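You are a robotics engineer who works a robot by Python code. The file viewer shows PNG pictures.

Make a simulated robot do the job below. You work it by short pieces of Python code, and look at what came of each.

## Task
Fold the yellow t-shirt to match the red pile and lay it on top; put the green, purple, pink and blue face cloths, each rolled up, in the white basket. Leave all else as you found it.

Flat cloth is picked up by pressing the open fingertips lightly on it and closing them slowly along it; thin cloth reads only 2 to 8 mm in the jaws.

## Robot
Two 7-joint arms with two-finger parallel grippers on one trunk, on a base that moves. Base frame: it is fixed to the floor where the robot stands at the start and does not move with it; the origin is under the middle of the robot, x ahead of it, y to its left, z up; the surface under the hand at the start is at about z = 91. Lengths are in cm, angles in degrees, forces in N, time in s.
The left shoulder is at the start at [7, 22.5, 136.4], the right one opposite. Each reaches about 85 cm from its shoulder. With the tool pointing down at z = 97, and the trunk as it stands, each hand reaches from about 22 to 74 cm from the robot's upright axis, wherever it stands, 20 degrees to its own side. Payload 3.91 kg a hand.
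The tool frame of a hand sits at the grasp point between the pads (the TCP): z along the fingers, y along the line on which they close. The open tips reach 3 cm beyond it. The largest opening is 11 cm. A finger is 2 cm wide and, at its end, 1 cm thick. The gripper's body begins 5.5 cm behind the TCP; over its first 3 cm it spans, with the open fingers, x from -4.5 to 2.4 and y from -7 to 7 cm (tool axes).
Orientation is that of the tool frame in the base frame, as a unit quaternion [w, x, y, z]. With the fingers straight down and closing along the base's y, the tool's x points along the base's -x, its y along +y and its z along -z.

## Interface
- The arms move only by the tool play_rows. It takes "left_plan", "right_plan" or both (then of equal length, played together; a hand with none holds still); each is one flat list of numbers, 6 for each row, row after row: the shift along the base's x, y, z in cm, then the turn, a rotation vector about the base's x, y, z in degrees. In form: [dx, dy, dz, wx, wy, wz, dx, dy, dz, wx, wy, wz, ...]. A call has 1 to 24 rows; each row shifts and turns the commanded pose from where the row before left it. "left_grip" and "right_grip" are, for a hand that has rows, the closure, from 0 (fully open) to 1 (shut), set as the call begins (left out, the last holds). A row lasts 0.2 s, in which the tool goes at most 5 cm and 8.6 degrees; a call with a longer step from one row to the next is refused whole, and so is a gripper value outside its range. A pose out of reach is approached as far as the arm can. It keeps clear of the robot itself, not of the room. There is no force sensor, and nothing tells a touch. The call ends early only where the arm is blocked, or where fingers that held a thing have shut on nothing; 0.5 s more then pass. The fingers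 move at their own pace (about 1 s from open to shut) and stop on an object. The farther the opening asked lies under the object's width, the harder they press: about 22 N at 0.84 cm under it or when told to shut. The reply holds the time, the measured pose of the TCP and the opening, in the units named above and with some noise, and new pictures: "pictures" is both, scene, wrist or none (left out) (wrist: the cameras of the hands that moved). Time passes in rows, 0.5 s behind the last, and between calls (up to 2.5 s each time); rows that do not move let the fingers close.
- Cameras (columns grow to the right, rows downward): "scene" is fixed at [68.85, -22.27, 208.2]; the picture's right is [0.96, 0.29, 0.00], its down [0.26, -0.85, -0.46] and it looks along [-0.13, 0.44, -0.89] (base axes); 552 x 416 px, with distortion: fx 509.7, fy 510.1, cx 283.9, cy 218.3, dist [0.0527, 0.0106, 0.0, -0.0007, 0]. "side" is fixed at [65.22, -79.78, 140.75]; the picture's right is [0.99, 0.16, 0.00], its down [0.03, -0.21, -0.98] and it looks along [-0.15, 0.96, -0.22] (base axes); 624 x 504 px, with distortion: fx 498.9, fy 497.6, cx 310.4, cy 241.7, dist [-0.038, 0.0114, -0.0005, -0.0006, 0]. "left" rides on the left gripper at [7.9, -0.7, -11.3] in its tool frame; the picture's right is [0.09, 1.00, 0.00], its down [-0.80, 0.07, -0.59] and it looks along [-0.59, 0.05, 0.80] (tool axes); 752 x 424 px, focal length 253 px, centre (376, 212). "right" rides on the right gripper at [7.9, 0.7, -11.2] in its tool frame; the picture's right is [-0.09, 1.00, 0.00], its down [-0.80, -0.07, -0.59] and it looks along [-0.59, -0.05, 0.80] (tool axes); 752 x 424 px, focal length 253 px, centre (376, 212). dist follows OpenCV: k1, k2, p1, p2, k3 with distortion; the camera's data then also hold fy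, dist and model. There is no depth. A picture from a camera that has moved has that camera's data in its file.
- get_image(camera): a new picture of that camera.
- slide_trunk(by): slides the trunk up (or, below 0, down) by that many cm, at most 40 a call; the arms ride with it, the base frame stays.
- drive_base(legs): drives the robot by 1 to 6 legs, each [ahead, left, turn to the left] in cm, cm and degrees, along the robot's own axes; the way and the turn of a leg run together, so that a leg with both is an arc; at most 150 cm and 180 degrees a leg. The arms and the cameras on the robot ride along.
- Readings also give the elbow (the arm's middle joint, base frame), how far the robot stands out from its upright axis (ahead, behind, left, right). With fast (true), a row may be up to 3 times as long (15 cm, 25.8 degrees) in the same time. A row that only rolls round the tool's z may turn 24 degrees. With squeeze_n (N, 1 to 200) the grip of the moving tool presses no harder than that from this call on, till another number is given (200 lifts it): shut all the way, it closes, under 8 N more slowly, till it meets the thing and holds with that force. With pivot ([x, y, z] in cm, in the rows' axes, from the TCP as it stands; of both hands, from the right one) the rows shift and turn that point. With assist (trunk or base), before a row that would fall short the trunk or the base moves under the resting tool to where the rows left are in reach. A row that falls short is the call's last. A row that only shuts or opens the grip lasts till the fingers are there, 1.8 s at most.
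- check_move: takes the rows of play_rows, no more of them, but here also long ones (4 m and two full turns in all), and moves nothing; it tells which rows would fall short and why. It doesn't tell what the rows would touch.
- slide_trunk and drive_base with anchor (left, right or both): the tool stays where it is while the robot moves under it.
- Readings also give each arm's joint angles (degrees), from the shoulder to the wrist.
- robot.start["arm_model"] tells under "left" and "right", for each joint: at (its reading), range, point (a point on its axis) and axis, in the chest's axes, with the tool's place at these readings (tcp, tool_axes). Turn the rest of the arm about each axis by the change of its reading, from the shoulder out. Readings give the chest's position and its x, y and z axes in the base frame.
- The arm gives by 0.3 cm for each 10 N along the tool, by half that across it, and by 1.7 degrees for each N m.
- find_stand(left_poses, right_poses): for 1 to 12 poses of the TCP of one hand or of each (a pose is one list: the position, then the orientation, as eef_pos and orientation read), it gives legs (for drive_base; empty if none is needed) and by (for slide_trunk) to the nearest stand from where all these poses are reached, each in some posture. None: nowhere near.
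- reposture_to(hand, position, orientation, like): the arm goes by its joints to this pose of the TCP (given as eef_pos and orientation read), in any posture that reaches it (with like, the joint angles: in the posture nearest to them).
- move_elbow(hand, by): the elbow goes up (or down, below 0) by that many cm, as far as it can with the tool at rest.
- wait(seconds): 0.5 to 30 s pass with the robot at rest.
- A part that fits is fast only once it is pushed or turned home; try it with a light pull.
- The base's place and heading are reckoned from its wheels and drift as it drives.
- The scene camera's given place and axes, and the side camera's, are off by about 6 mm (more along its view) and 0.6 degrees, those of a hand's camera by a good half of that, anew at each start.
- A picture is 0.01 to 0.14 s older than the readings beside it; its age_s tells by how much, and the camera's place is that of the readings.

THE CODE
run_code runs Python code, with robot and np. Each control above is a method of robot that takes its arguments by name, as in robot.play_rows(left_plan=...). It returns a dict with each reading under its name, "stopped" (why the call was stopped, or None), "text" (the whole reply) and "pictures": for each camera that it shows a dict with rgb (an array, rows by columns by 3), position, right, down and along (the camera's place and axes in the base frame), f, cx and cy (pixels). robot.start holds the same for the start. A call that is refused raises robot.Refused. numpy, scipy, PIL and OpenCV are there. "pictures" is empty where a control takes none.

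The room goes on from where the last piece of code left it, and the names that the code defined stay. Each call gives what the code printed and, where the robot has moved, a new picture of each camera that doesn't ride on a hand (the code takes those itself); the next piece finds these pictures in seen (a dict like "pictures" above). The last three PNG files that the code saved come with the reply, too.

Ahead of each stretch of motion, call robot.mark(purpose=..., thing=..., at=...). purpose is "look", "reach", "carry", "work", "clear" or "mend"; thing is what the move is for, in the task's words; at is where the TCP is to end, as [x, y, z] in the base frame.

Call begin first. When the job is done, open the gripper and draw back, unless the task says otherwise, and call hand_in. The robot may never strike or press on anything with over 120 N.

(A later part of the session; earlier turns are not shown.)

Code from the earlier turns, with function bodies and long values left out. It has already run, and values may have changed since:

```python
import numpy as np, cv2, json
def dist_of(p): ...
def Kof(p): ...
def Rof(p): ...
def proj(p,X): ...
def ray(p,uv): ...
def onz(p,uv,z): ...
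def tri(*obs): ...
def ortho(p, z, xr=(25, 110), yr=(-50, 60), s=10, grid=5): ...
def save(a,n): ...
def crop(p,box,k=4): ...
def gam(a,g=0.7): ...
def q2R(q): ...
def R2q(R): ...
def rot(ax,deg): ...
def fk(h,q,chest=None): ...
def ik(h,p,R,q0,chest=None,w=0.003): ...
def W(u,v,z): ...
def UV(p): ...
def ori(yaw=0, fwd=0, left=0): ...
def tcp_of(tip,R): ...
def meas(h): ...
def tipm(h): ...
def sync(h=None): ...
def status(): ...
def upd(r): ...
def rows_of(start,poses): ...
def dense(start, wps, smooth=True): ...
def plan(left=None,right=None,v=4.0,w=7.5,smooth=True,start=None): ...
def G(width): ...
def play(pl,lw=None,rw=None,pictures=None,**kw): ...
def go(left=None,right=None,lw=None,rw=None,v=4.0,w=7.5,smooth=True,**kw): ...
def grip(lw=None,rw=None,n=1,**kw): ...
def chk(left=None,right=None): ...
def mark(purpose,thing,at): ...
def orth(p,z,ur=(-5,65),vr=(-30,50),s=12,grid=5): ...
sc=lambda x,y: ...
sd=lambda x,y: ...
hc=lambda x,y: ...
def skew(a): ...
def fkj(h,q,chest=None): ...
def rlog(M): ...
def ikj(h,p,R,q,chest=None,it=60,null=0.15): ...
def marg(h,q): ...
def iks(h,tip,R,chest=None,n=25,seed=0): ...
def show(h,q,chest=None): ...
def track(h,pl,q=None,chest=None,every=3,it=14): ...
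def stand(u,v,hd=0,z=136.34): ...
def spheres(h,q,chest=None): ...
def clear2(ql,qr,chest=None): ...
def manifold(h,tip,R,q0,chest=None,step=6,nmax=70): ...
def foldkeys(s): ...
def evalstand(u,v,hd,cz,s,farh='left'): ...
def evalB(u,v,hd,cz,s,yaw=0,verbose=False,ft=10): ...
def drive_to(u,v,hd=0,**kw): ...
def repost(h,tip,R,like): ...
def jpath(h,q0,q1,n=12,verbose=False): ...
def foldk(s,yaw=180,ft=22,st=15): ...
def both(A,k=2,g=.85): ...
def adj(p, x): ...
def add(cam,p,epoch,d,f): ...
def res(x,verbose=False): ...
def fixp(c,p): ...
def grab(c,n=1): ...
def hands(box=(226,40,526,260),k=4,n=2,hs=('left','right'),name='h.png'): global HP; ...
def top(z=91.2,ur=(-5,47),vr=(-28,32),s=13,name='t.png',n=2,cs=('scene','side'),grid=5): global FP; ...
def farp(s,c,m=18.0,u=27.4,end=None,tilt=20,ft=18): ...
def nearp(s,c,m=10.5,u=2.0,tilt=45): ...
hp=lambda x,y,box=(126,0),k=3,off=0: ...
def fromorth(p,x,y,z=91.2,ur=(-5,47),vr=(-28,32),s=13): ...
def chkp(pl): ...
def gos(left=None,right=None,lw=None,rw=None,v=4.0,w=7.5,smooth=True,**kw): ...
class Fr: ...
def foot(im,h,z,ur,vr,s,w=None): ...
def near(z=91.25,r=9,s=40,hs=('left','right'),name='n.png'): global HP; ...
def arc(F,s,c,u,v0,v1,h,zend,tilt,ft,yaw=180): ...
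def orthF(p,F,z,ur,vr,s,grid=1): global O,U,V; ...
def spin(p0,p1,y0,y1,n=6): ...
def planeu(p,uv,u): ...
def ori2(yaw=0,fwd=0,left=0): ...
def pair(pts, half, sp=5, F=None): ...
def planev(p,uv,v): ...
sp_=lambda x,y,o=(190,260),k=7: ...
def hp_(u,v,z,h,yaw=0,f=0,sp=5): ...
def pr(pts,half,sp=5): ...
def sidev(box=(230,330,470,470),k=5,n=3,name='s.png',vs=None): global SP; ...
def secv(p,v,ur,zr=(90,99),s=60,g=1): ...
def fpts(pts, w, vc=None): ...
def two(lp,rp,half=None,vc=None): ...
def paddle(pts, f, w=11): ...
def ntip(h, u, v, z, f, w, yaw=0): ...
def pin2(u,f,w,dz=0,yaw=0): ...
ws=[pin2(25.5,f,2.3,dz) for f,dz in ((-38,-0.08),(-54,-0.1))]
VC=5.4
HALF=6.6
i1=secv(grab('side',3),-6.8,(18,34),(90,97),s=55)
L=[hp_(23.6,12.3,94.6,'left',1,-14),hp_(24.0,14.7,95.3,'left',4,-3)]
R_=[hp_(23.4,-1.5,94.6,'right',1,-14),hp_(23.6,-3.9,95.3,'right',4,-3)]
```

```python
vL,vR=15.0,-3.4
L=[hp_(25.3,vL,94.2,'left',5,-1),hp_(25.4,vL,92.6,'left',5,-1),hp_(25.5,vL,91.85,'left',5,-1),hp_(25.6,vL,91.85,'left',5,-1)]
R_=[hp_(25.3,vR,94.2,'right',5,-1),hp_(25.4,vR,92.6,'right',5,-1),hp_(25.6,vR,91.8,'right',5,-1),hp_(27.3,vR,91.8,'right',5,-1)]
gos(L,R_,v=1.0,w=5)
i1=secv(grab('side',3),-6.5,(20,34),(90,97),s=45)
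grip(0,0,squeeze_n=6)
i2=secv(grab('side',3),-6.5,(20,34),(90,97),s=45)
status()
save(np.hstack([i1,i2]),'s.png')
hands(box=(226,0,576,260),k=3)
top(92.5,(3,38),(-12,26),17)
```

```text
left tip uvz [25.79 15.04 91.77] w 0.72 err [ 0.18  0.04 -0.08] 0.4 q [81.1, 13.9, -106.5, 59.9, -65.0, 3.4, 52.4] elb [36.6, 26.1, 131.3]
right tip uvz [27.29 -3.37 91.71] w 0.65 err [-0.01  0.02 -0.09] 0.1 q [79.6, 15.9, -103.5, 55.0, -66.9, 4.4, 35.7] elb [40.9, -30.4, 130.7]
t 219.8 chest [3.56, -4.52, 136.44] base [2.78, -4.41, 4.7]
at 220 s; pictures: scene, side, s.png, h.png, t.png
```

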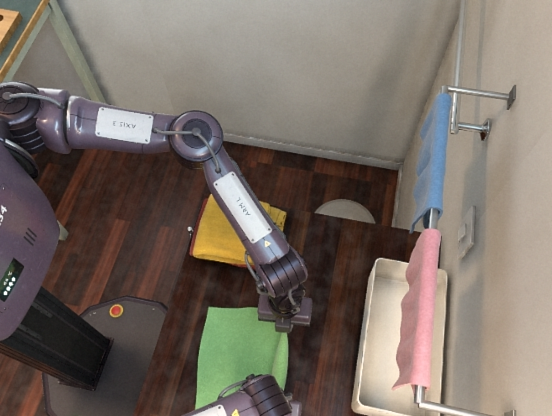

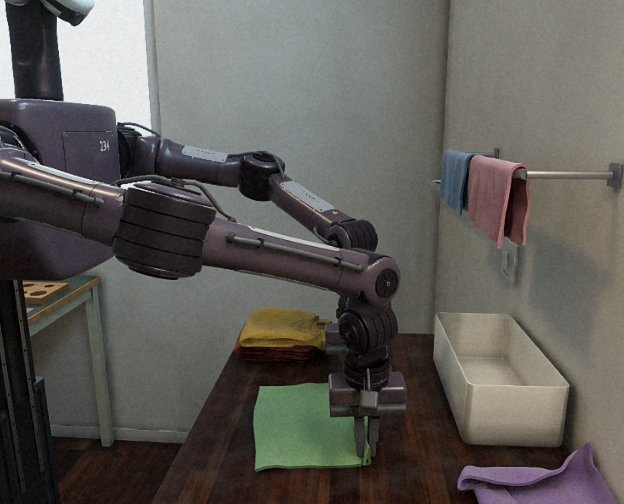

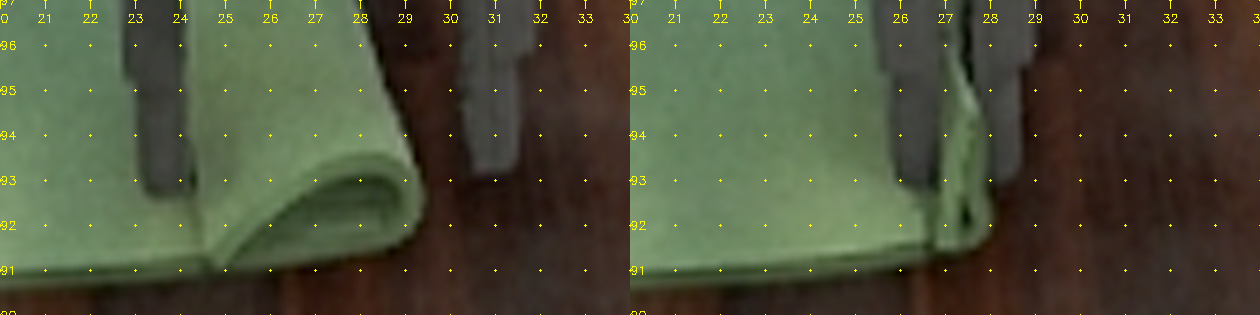

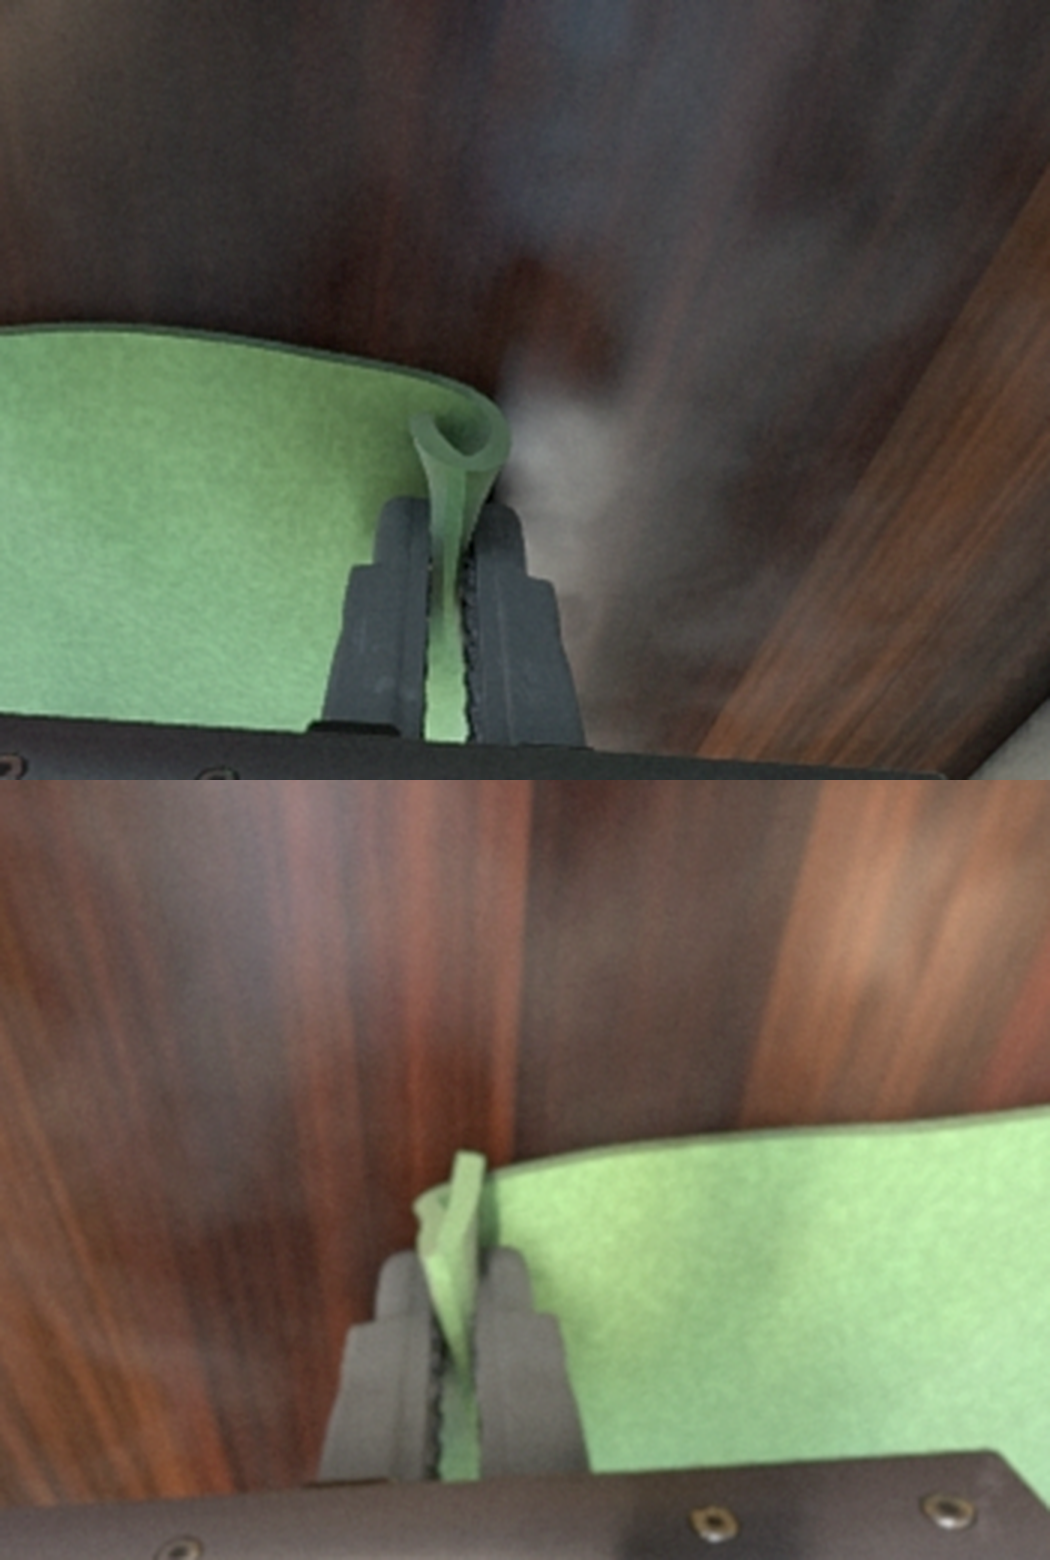

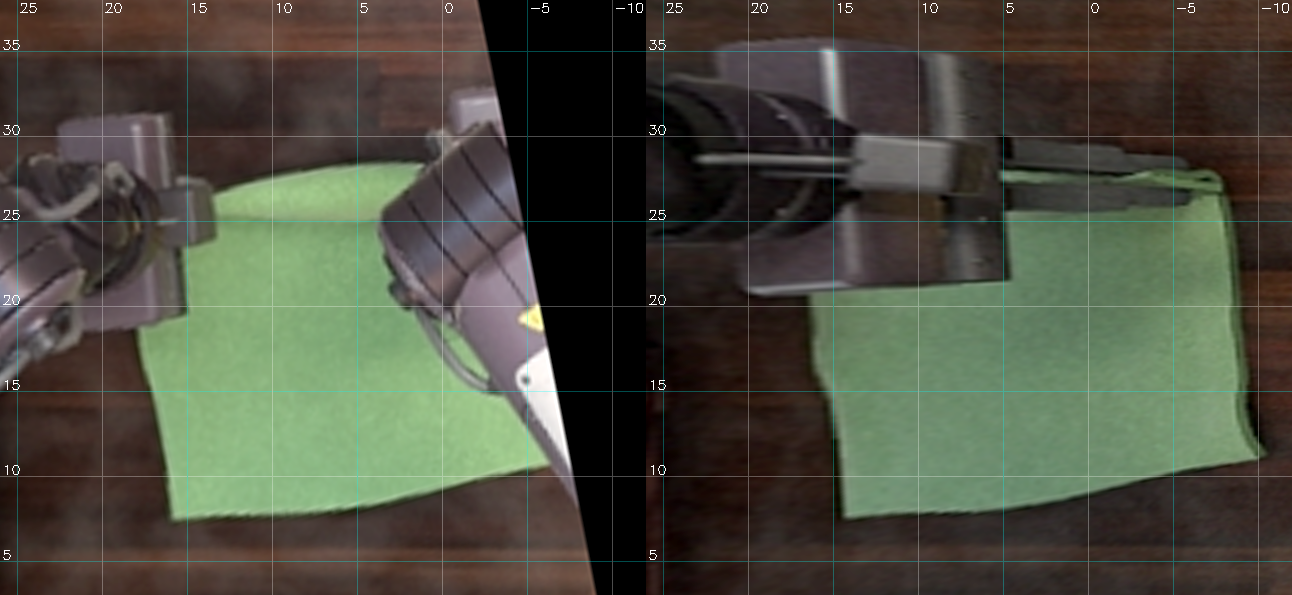

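```python
mark('work','green face cloth',W(27,5.8,99))
vL,vR=15.4,-3.8
L=[hp_(26.0,15.15,94.0,'left',3,-3),hp_(27.5,vL,97.0,'left',-2,-12)]
R_=[hp_(26.8,-3.55,94.0,'right',3,-3),hp_(26.6,vR,97.0,'right',-2,-12)]
gos(L,R_,v=1.5,w=5)
status()
save(secv(grab('side',3),-6.5,(8,34),(90,102),s=45),'s.png')
hands(box=(226,0,576,260),k=3)
top(97,(3,38),(-12,26),17)
```

```text
left tip uvz [27.61 15.35 96.87] w 0.7 err [ 0.11 -0.05 -0.13] 0.2 q [87.6, 21.4, -107.1, 75.3, -60.7, -4.5, 51.8] elb [35.7, 29.9, 134.7]
right tip uvz [26.63 -3.7  96.96] w 0.65 err [ 0.02  0.08 -0.04] 0.4 q [83.8, 28.6, -100.6, 80.2, -63.9, -9.8, 52.0] elb [39.7, -36.8, 133.1]
t 221.3 chest [3.54, -4.53, 136.43] base [2.78, -4.42, 4.7]
at 221 s; pictures: scene, side, s.png, h.png, t.png
```

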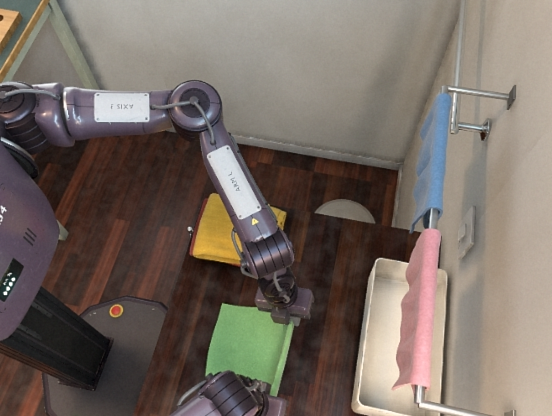

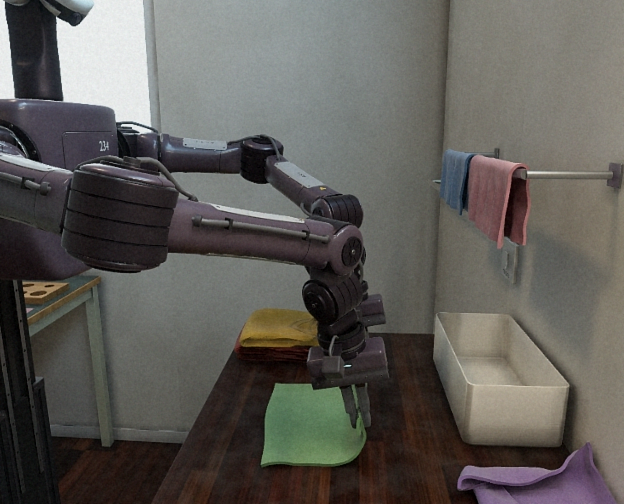

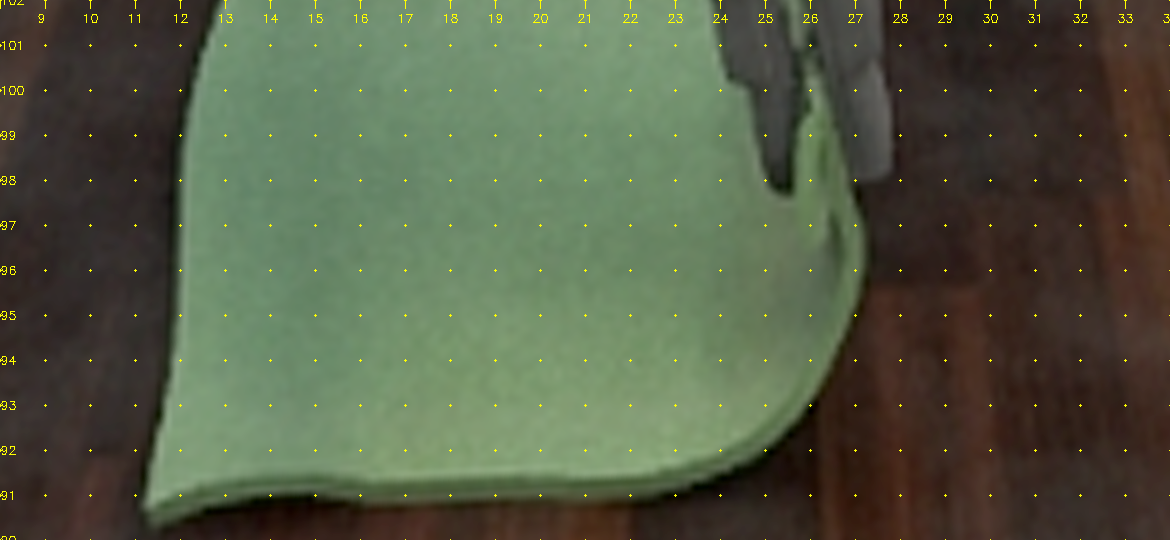

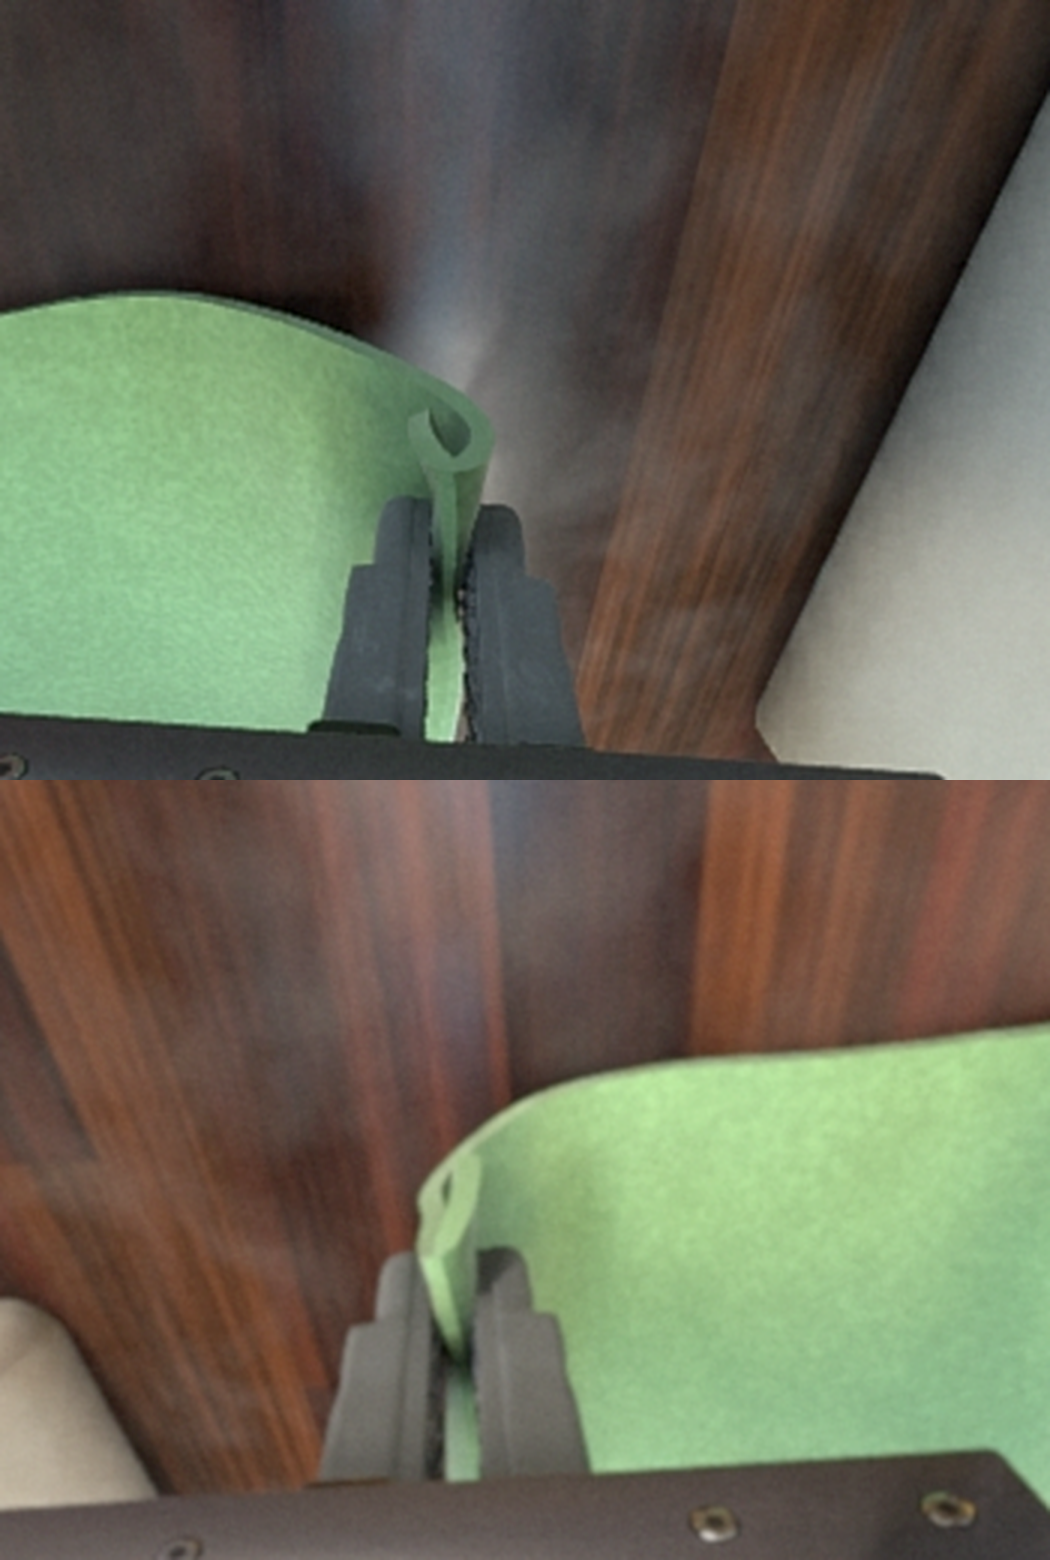

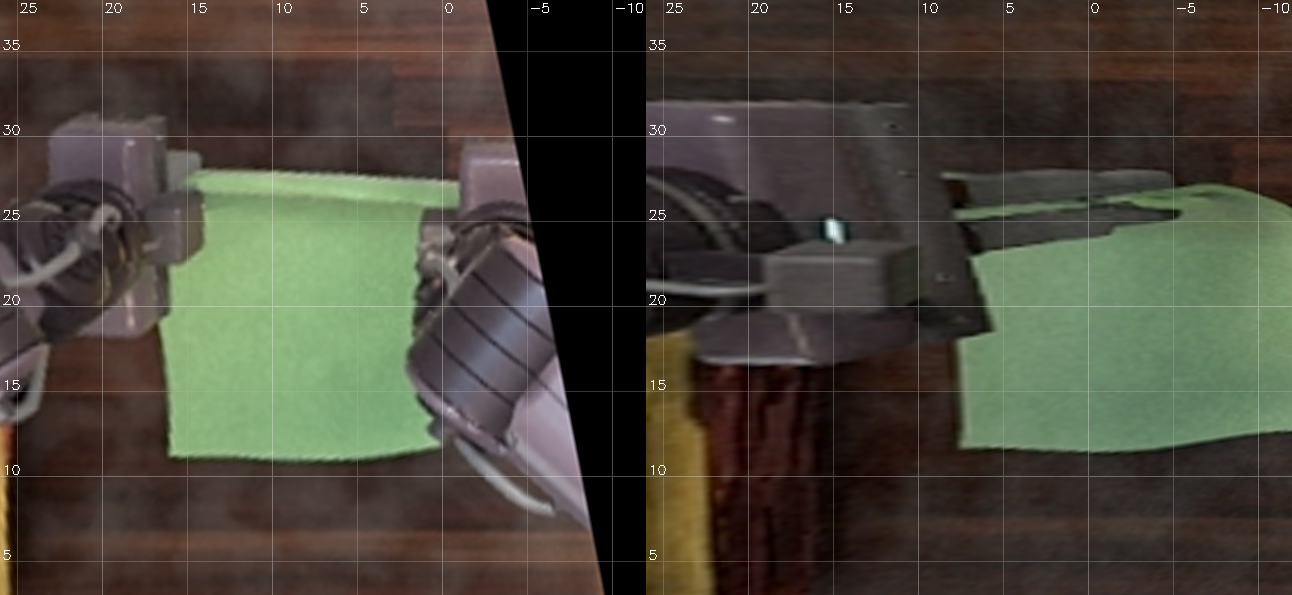

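```python
def two_(pts,du=0.5,yaw=-2.5):
    return ([hp_(u+du,vL,z,'left',yaw,f) for u,_,z,f in pts],[hp_(u-du,vR,z,'right',yaw,f) for u,_,z,f in pts])
L,R_=two_([(28.3,0,95.0,-30),(28.9,0,93.6,-43),(29.0,0,92.9,-51)]); gos(L,R_,v=1.2,w=6)
status()
i0=secv(grab('side',3),-6.5,(22,33),(90,97),s=40)
vL,vR=15.2,-3.6
L,R_=two_(fpts([(29.0,93.45,-42),(28.6,93.35,-30)],2.0)); gos(L,R_,2.0,2.0,v=0.8,w=7,squeeze_n=200)
i1=secv(grab('side',3),-6.5,(22,33),(90,97),s=40)
L,R_=two_(fpts([(28.2,93.25,-21),(27.3,93.0,-12)],4.0)); gos(L,R_,4.0,4.0,v=0.8,w=7)
i2=secv(grab('side',3),-6.5,(22,33),(90,97),s=40)
status()
save(np.hstack([i0,i1,i2]),'s.png')
hands(box=(226,0,576,260),k=3)
top(92.5,(3,38),(-12,26),17)
```

```text
left tip uvz [29.61 15.4  92.8 ] w 0.63 err [ 0.11  0.01 -0.1 ] 0.2 q [80.8, 28.3, -126.5, 92.0, -7.4, -46.3, 36.2] elb [33.5, 33.4, 131.0]
right tip uvz [28.4  -3.68 92.87] w 0.63 err [-0.11  0.1  -0.03] 0.1 q [77.8, 33.9, -122.9, 95.8, -7.4, -51.3, 34.7] elb [37.9, -39.6, 130.0]
t 223.4 chest [3.45, -4.53, 136.44] base [2.78, -4.42, 4.7]
left tip uvz [26.   15.16 92.57] w 4.03 err [ 0.16 -0.02 -0.02] 0.1 q [82.8, 21.6, -107.9, 75.4, -56.8, -7.9, 50.5] elb [35.4, 30.0, 132.2]
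right tip uvz [24.78 -3.53 92.52] w 4.03 err [-0.08  0.04 -0.07] 0.4 q [78.4, 29.0, -101.0, 80.8, -60.0, -14.1, 51.3] elb [39.2, -37.0, 130.5]
t 226.9 chest [3.52, -4.53, 136.36] base [2.78, -4.41, 4.7]
at 227 s; pictures: scene, side, s.png, h.png, t.png
```

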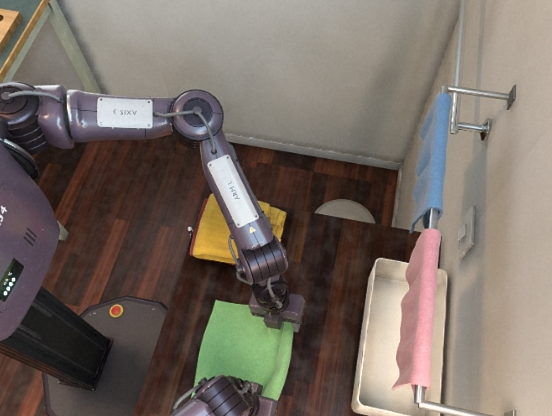

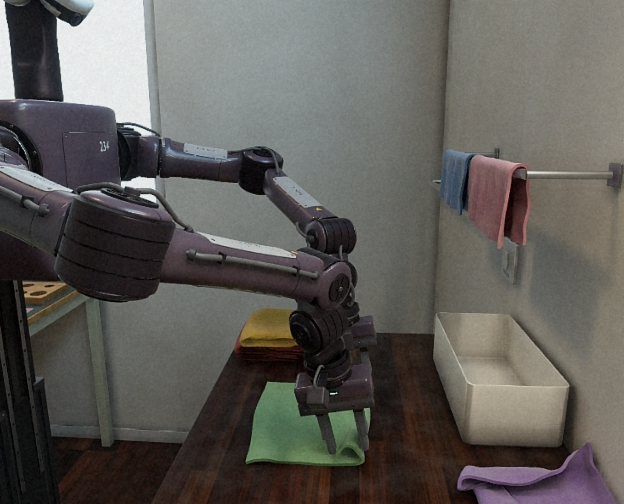

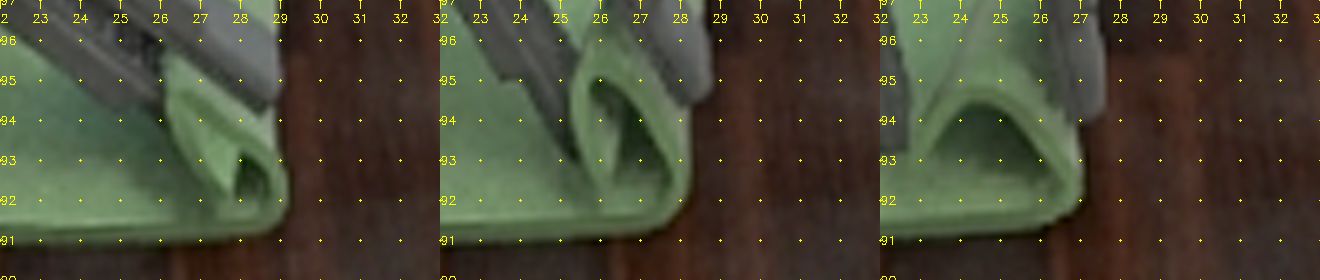

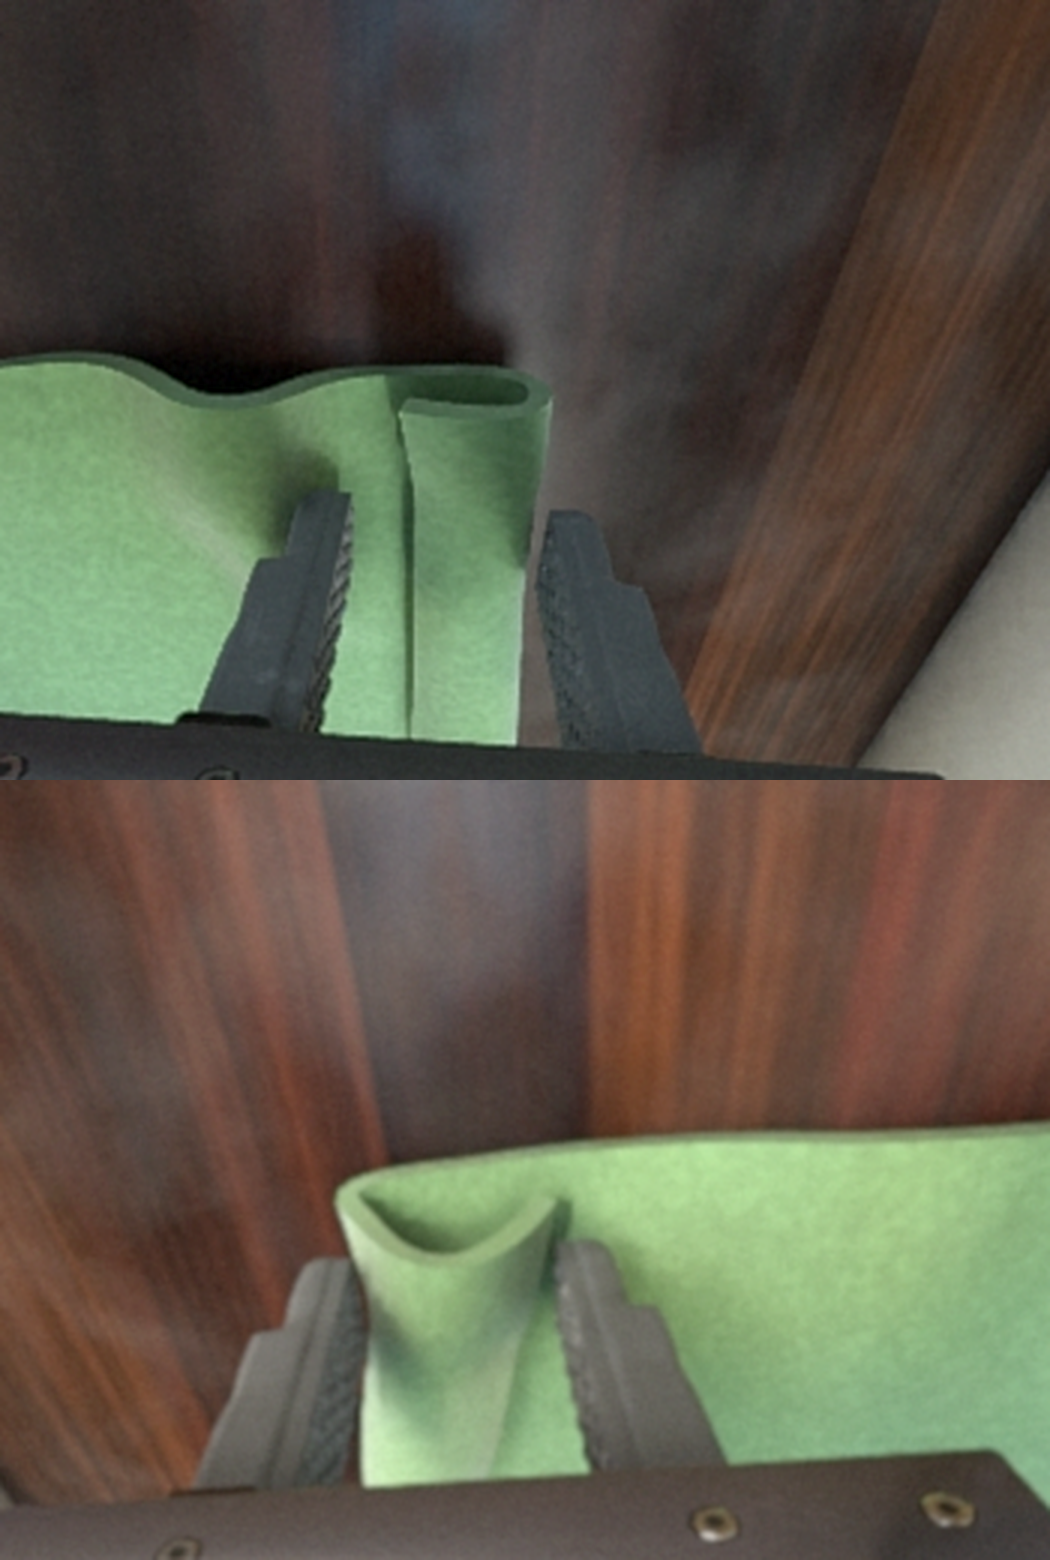

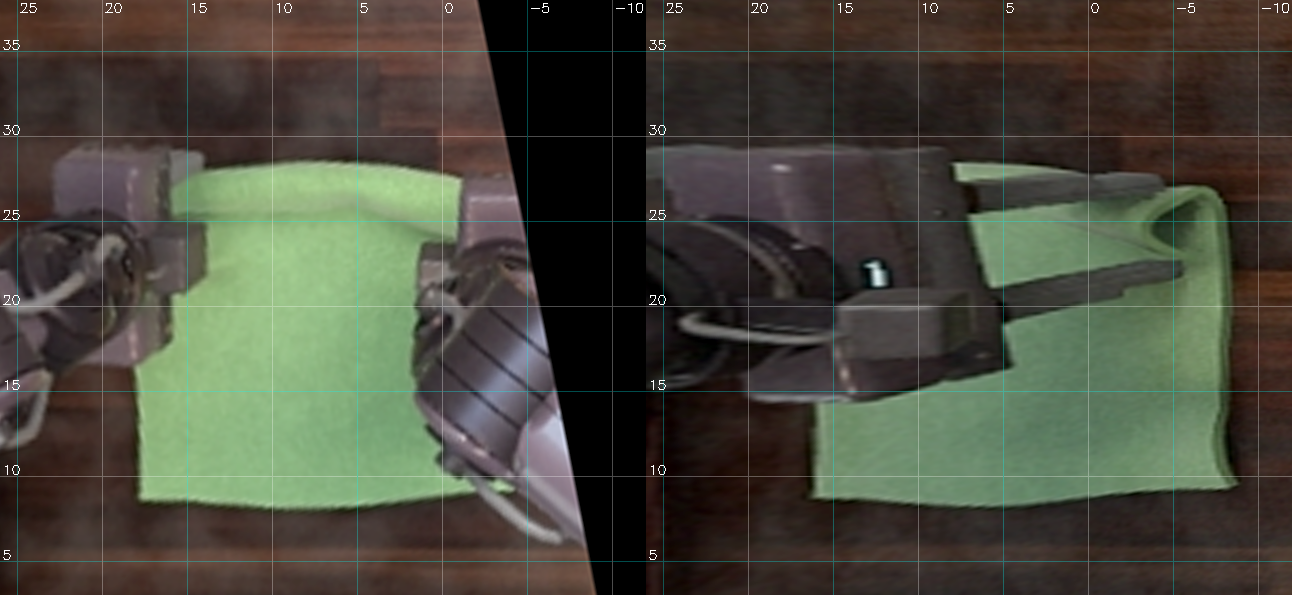

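```python
vL,vR=13.6,-2.8
L=[hp_(26.3,14.4,92.4,'left',-2,-5),hp_(26.4,vL,91.85,'left',-2,-1)]
R_=[hp_(25.1,-3.2,92.4,'right',-2,-5),hp_(25.2,vR,91.8,'right',-2,-1)]
gos(L,R_,5.2,5.2,v=0.8,w=5)
grip(0,0,squeeze_n=8)
status()
i0=secv(grab('side',3),-6.5,(22,33),(90,97),s=40)
vL,vR=13.9,-3.1
L,R_=two_([(27.0,0,93.0,-15),(28.4,0,93.4,-35),(29.2,0,92.95,-53)]); gos(L,R_,v=1.0,w=7)
i1=secv(grab('side',3),-6.5,(22,33),(90,97),s=40)
status()
save(np.hstack([i0,i1]),'s.png')
hands(box=(226,0,576,260),k=3)
top(93.5,(3,38),(-12,26),17)
```

```text
left tip uvz [26.5  13.62 91.79] w 0.34 err [ 0.1   0.02 -0.06] 0.2 q [81.5, 10.0, -107.7, 55.0, -64.9, 6.4, 44.9] elb [37.0, 24.2, 131.4]
right tip uvz [25.14 -2.72 91.76] w 0.59 err [-0.06  0.06 -0.04] 0.3 q [78.2, 19.8, -100.1, 63.5, -67.7, -1.0, 46.0] elb [40.4, -32.4, 130.1]
t 233.5 chest [3.56, -4.54, 136.36] base [2.78, -4.42, 4.7]
left tip uvz [29.76 13.87 92.9 ] w 0.32 err [ 0.07 -0.03 -0.05] 0.1 q [80.4, 25.4, -127.1, 90.8, -6.0, -48.7, 36.8] elb [34.1, 32.1, 130.6]
right tip uvz [28.63 -3.08 92.95] w 0.58 err [-0.08  0.01 -0.01] 0.3 q [77.1, 32.7, -123.9, 95.1, -3.2, -53.1, 32.5] elb [38.0, -39.1, 129.6]
t 236.4 chest [3.45, -4.54, 136.44] base [2.78, -4.41, 4.7]
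at 236 s; pictures: scene, side, s.png, h.png, t.png
```

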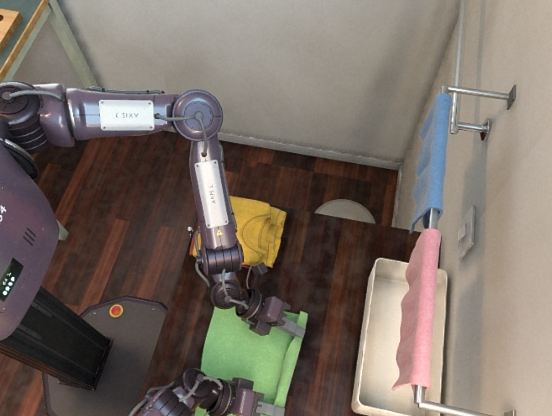

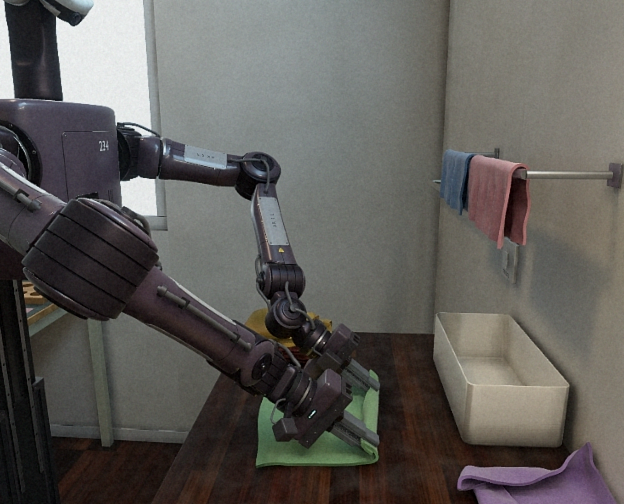

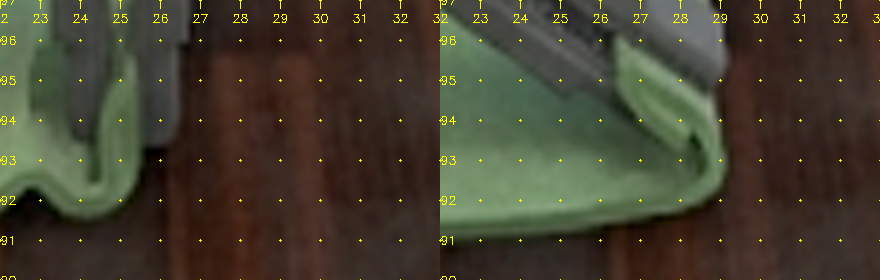

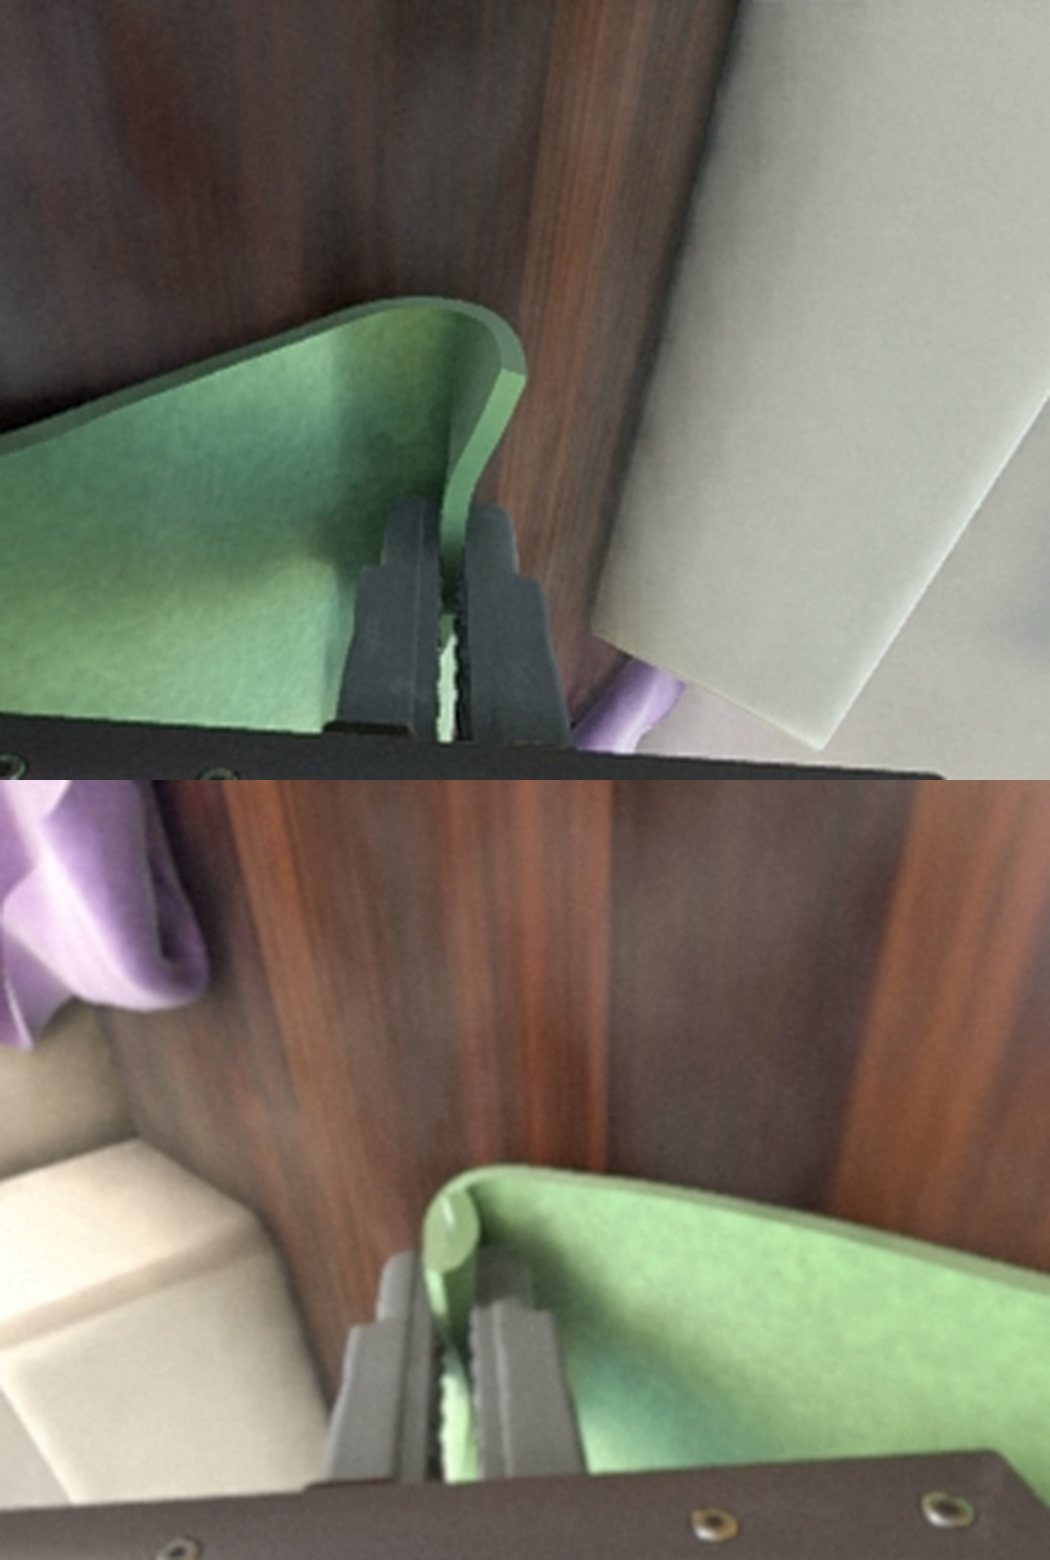

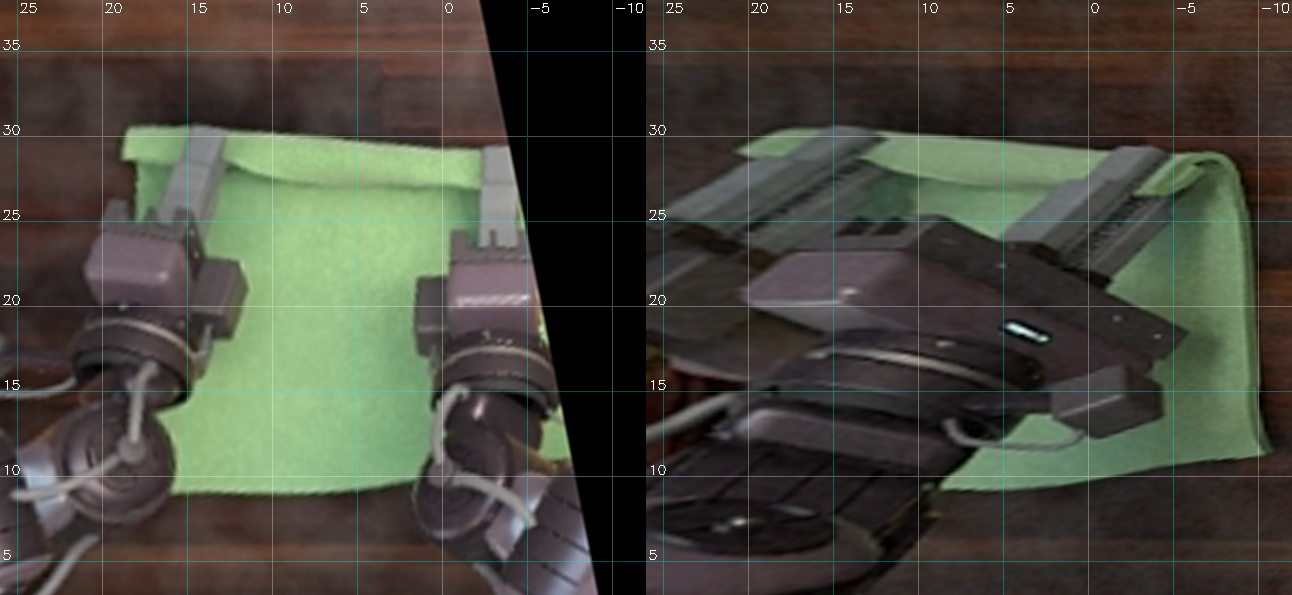

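```python
mark('mend','green face cloth',W(36,5.4,96))
L=[hp_(31.6,vL,92.4,'left',-2,-24)]; R_=[hp_(30.0,vR,92.4,'right',-2,-24)]
gos(L,R_,v=0.8,w=7)
L=[ntip('left',30.5,vL,91.95,-22,3.5),ntip('left',35.0,vL,91.95,-24,3.5),ntip('left',35.5,vL,94,-24,3.5)]
R_=[ntip('right',28.5,vR,91.9,-22,3.5),ntip('right',36.0,vR,91.9,-25,3.5),ntip('right',36.5,vR,94,-25,3.5)]
gos(L,R_,3.5,3.5,v=1.6,w=6,squeeze_n=200)
status()
save(secv(grab('side',3),-6.5,(8,42),(90,98),s=36),'s.png')
top(91.4,(3,45),(-12,26),16)
```

```text
left tip uvz [38.07 13.88 95.03] w 3.53 err [ 0.05 -0.01 -0.09] 0.3 q [81.6, 10.8, -106.4, 52.0, -49.3, -8.6, 40.8] elb [37.0, 24.6, 131.6]
right tip uvz [38.96 -3.06 95.11] w 3.47 err [-0.04  0.02 -0.05] 0.3 q [79.0, 17.2, -100.2, 53.8, -49.2, -11.5, 34.0] elb [40.8, -30.99, 130.5]
t 240.9 chest [3.58, -4.53, 136.45] base [2.78, -4.42, 4.7]
at 241 s; pictures: scene, side, s.png, t.png
```

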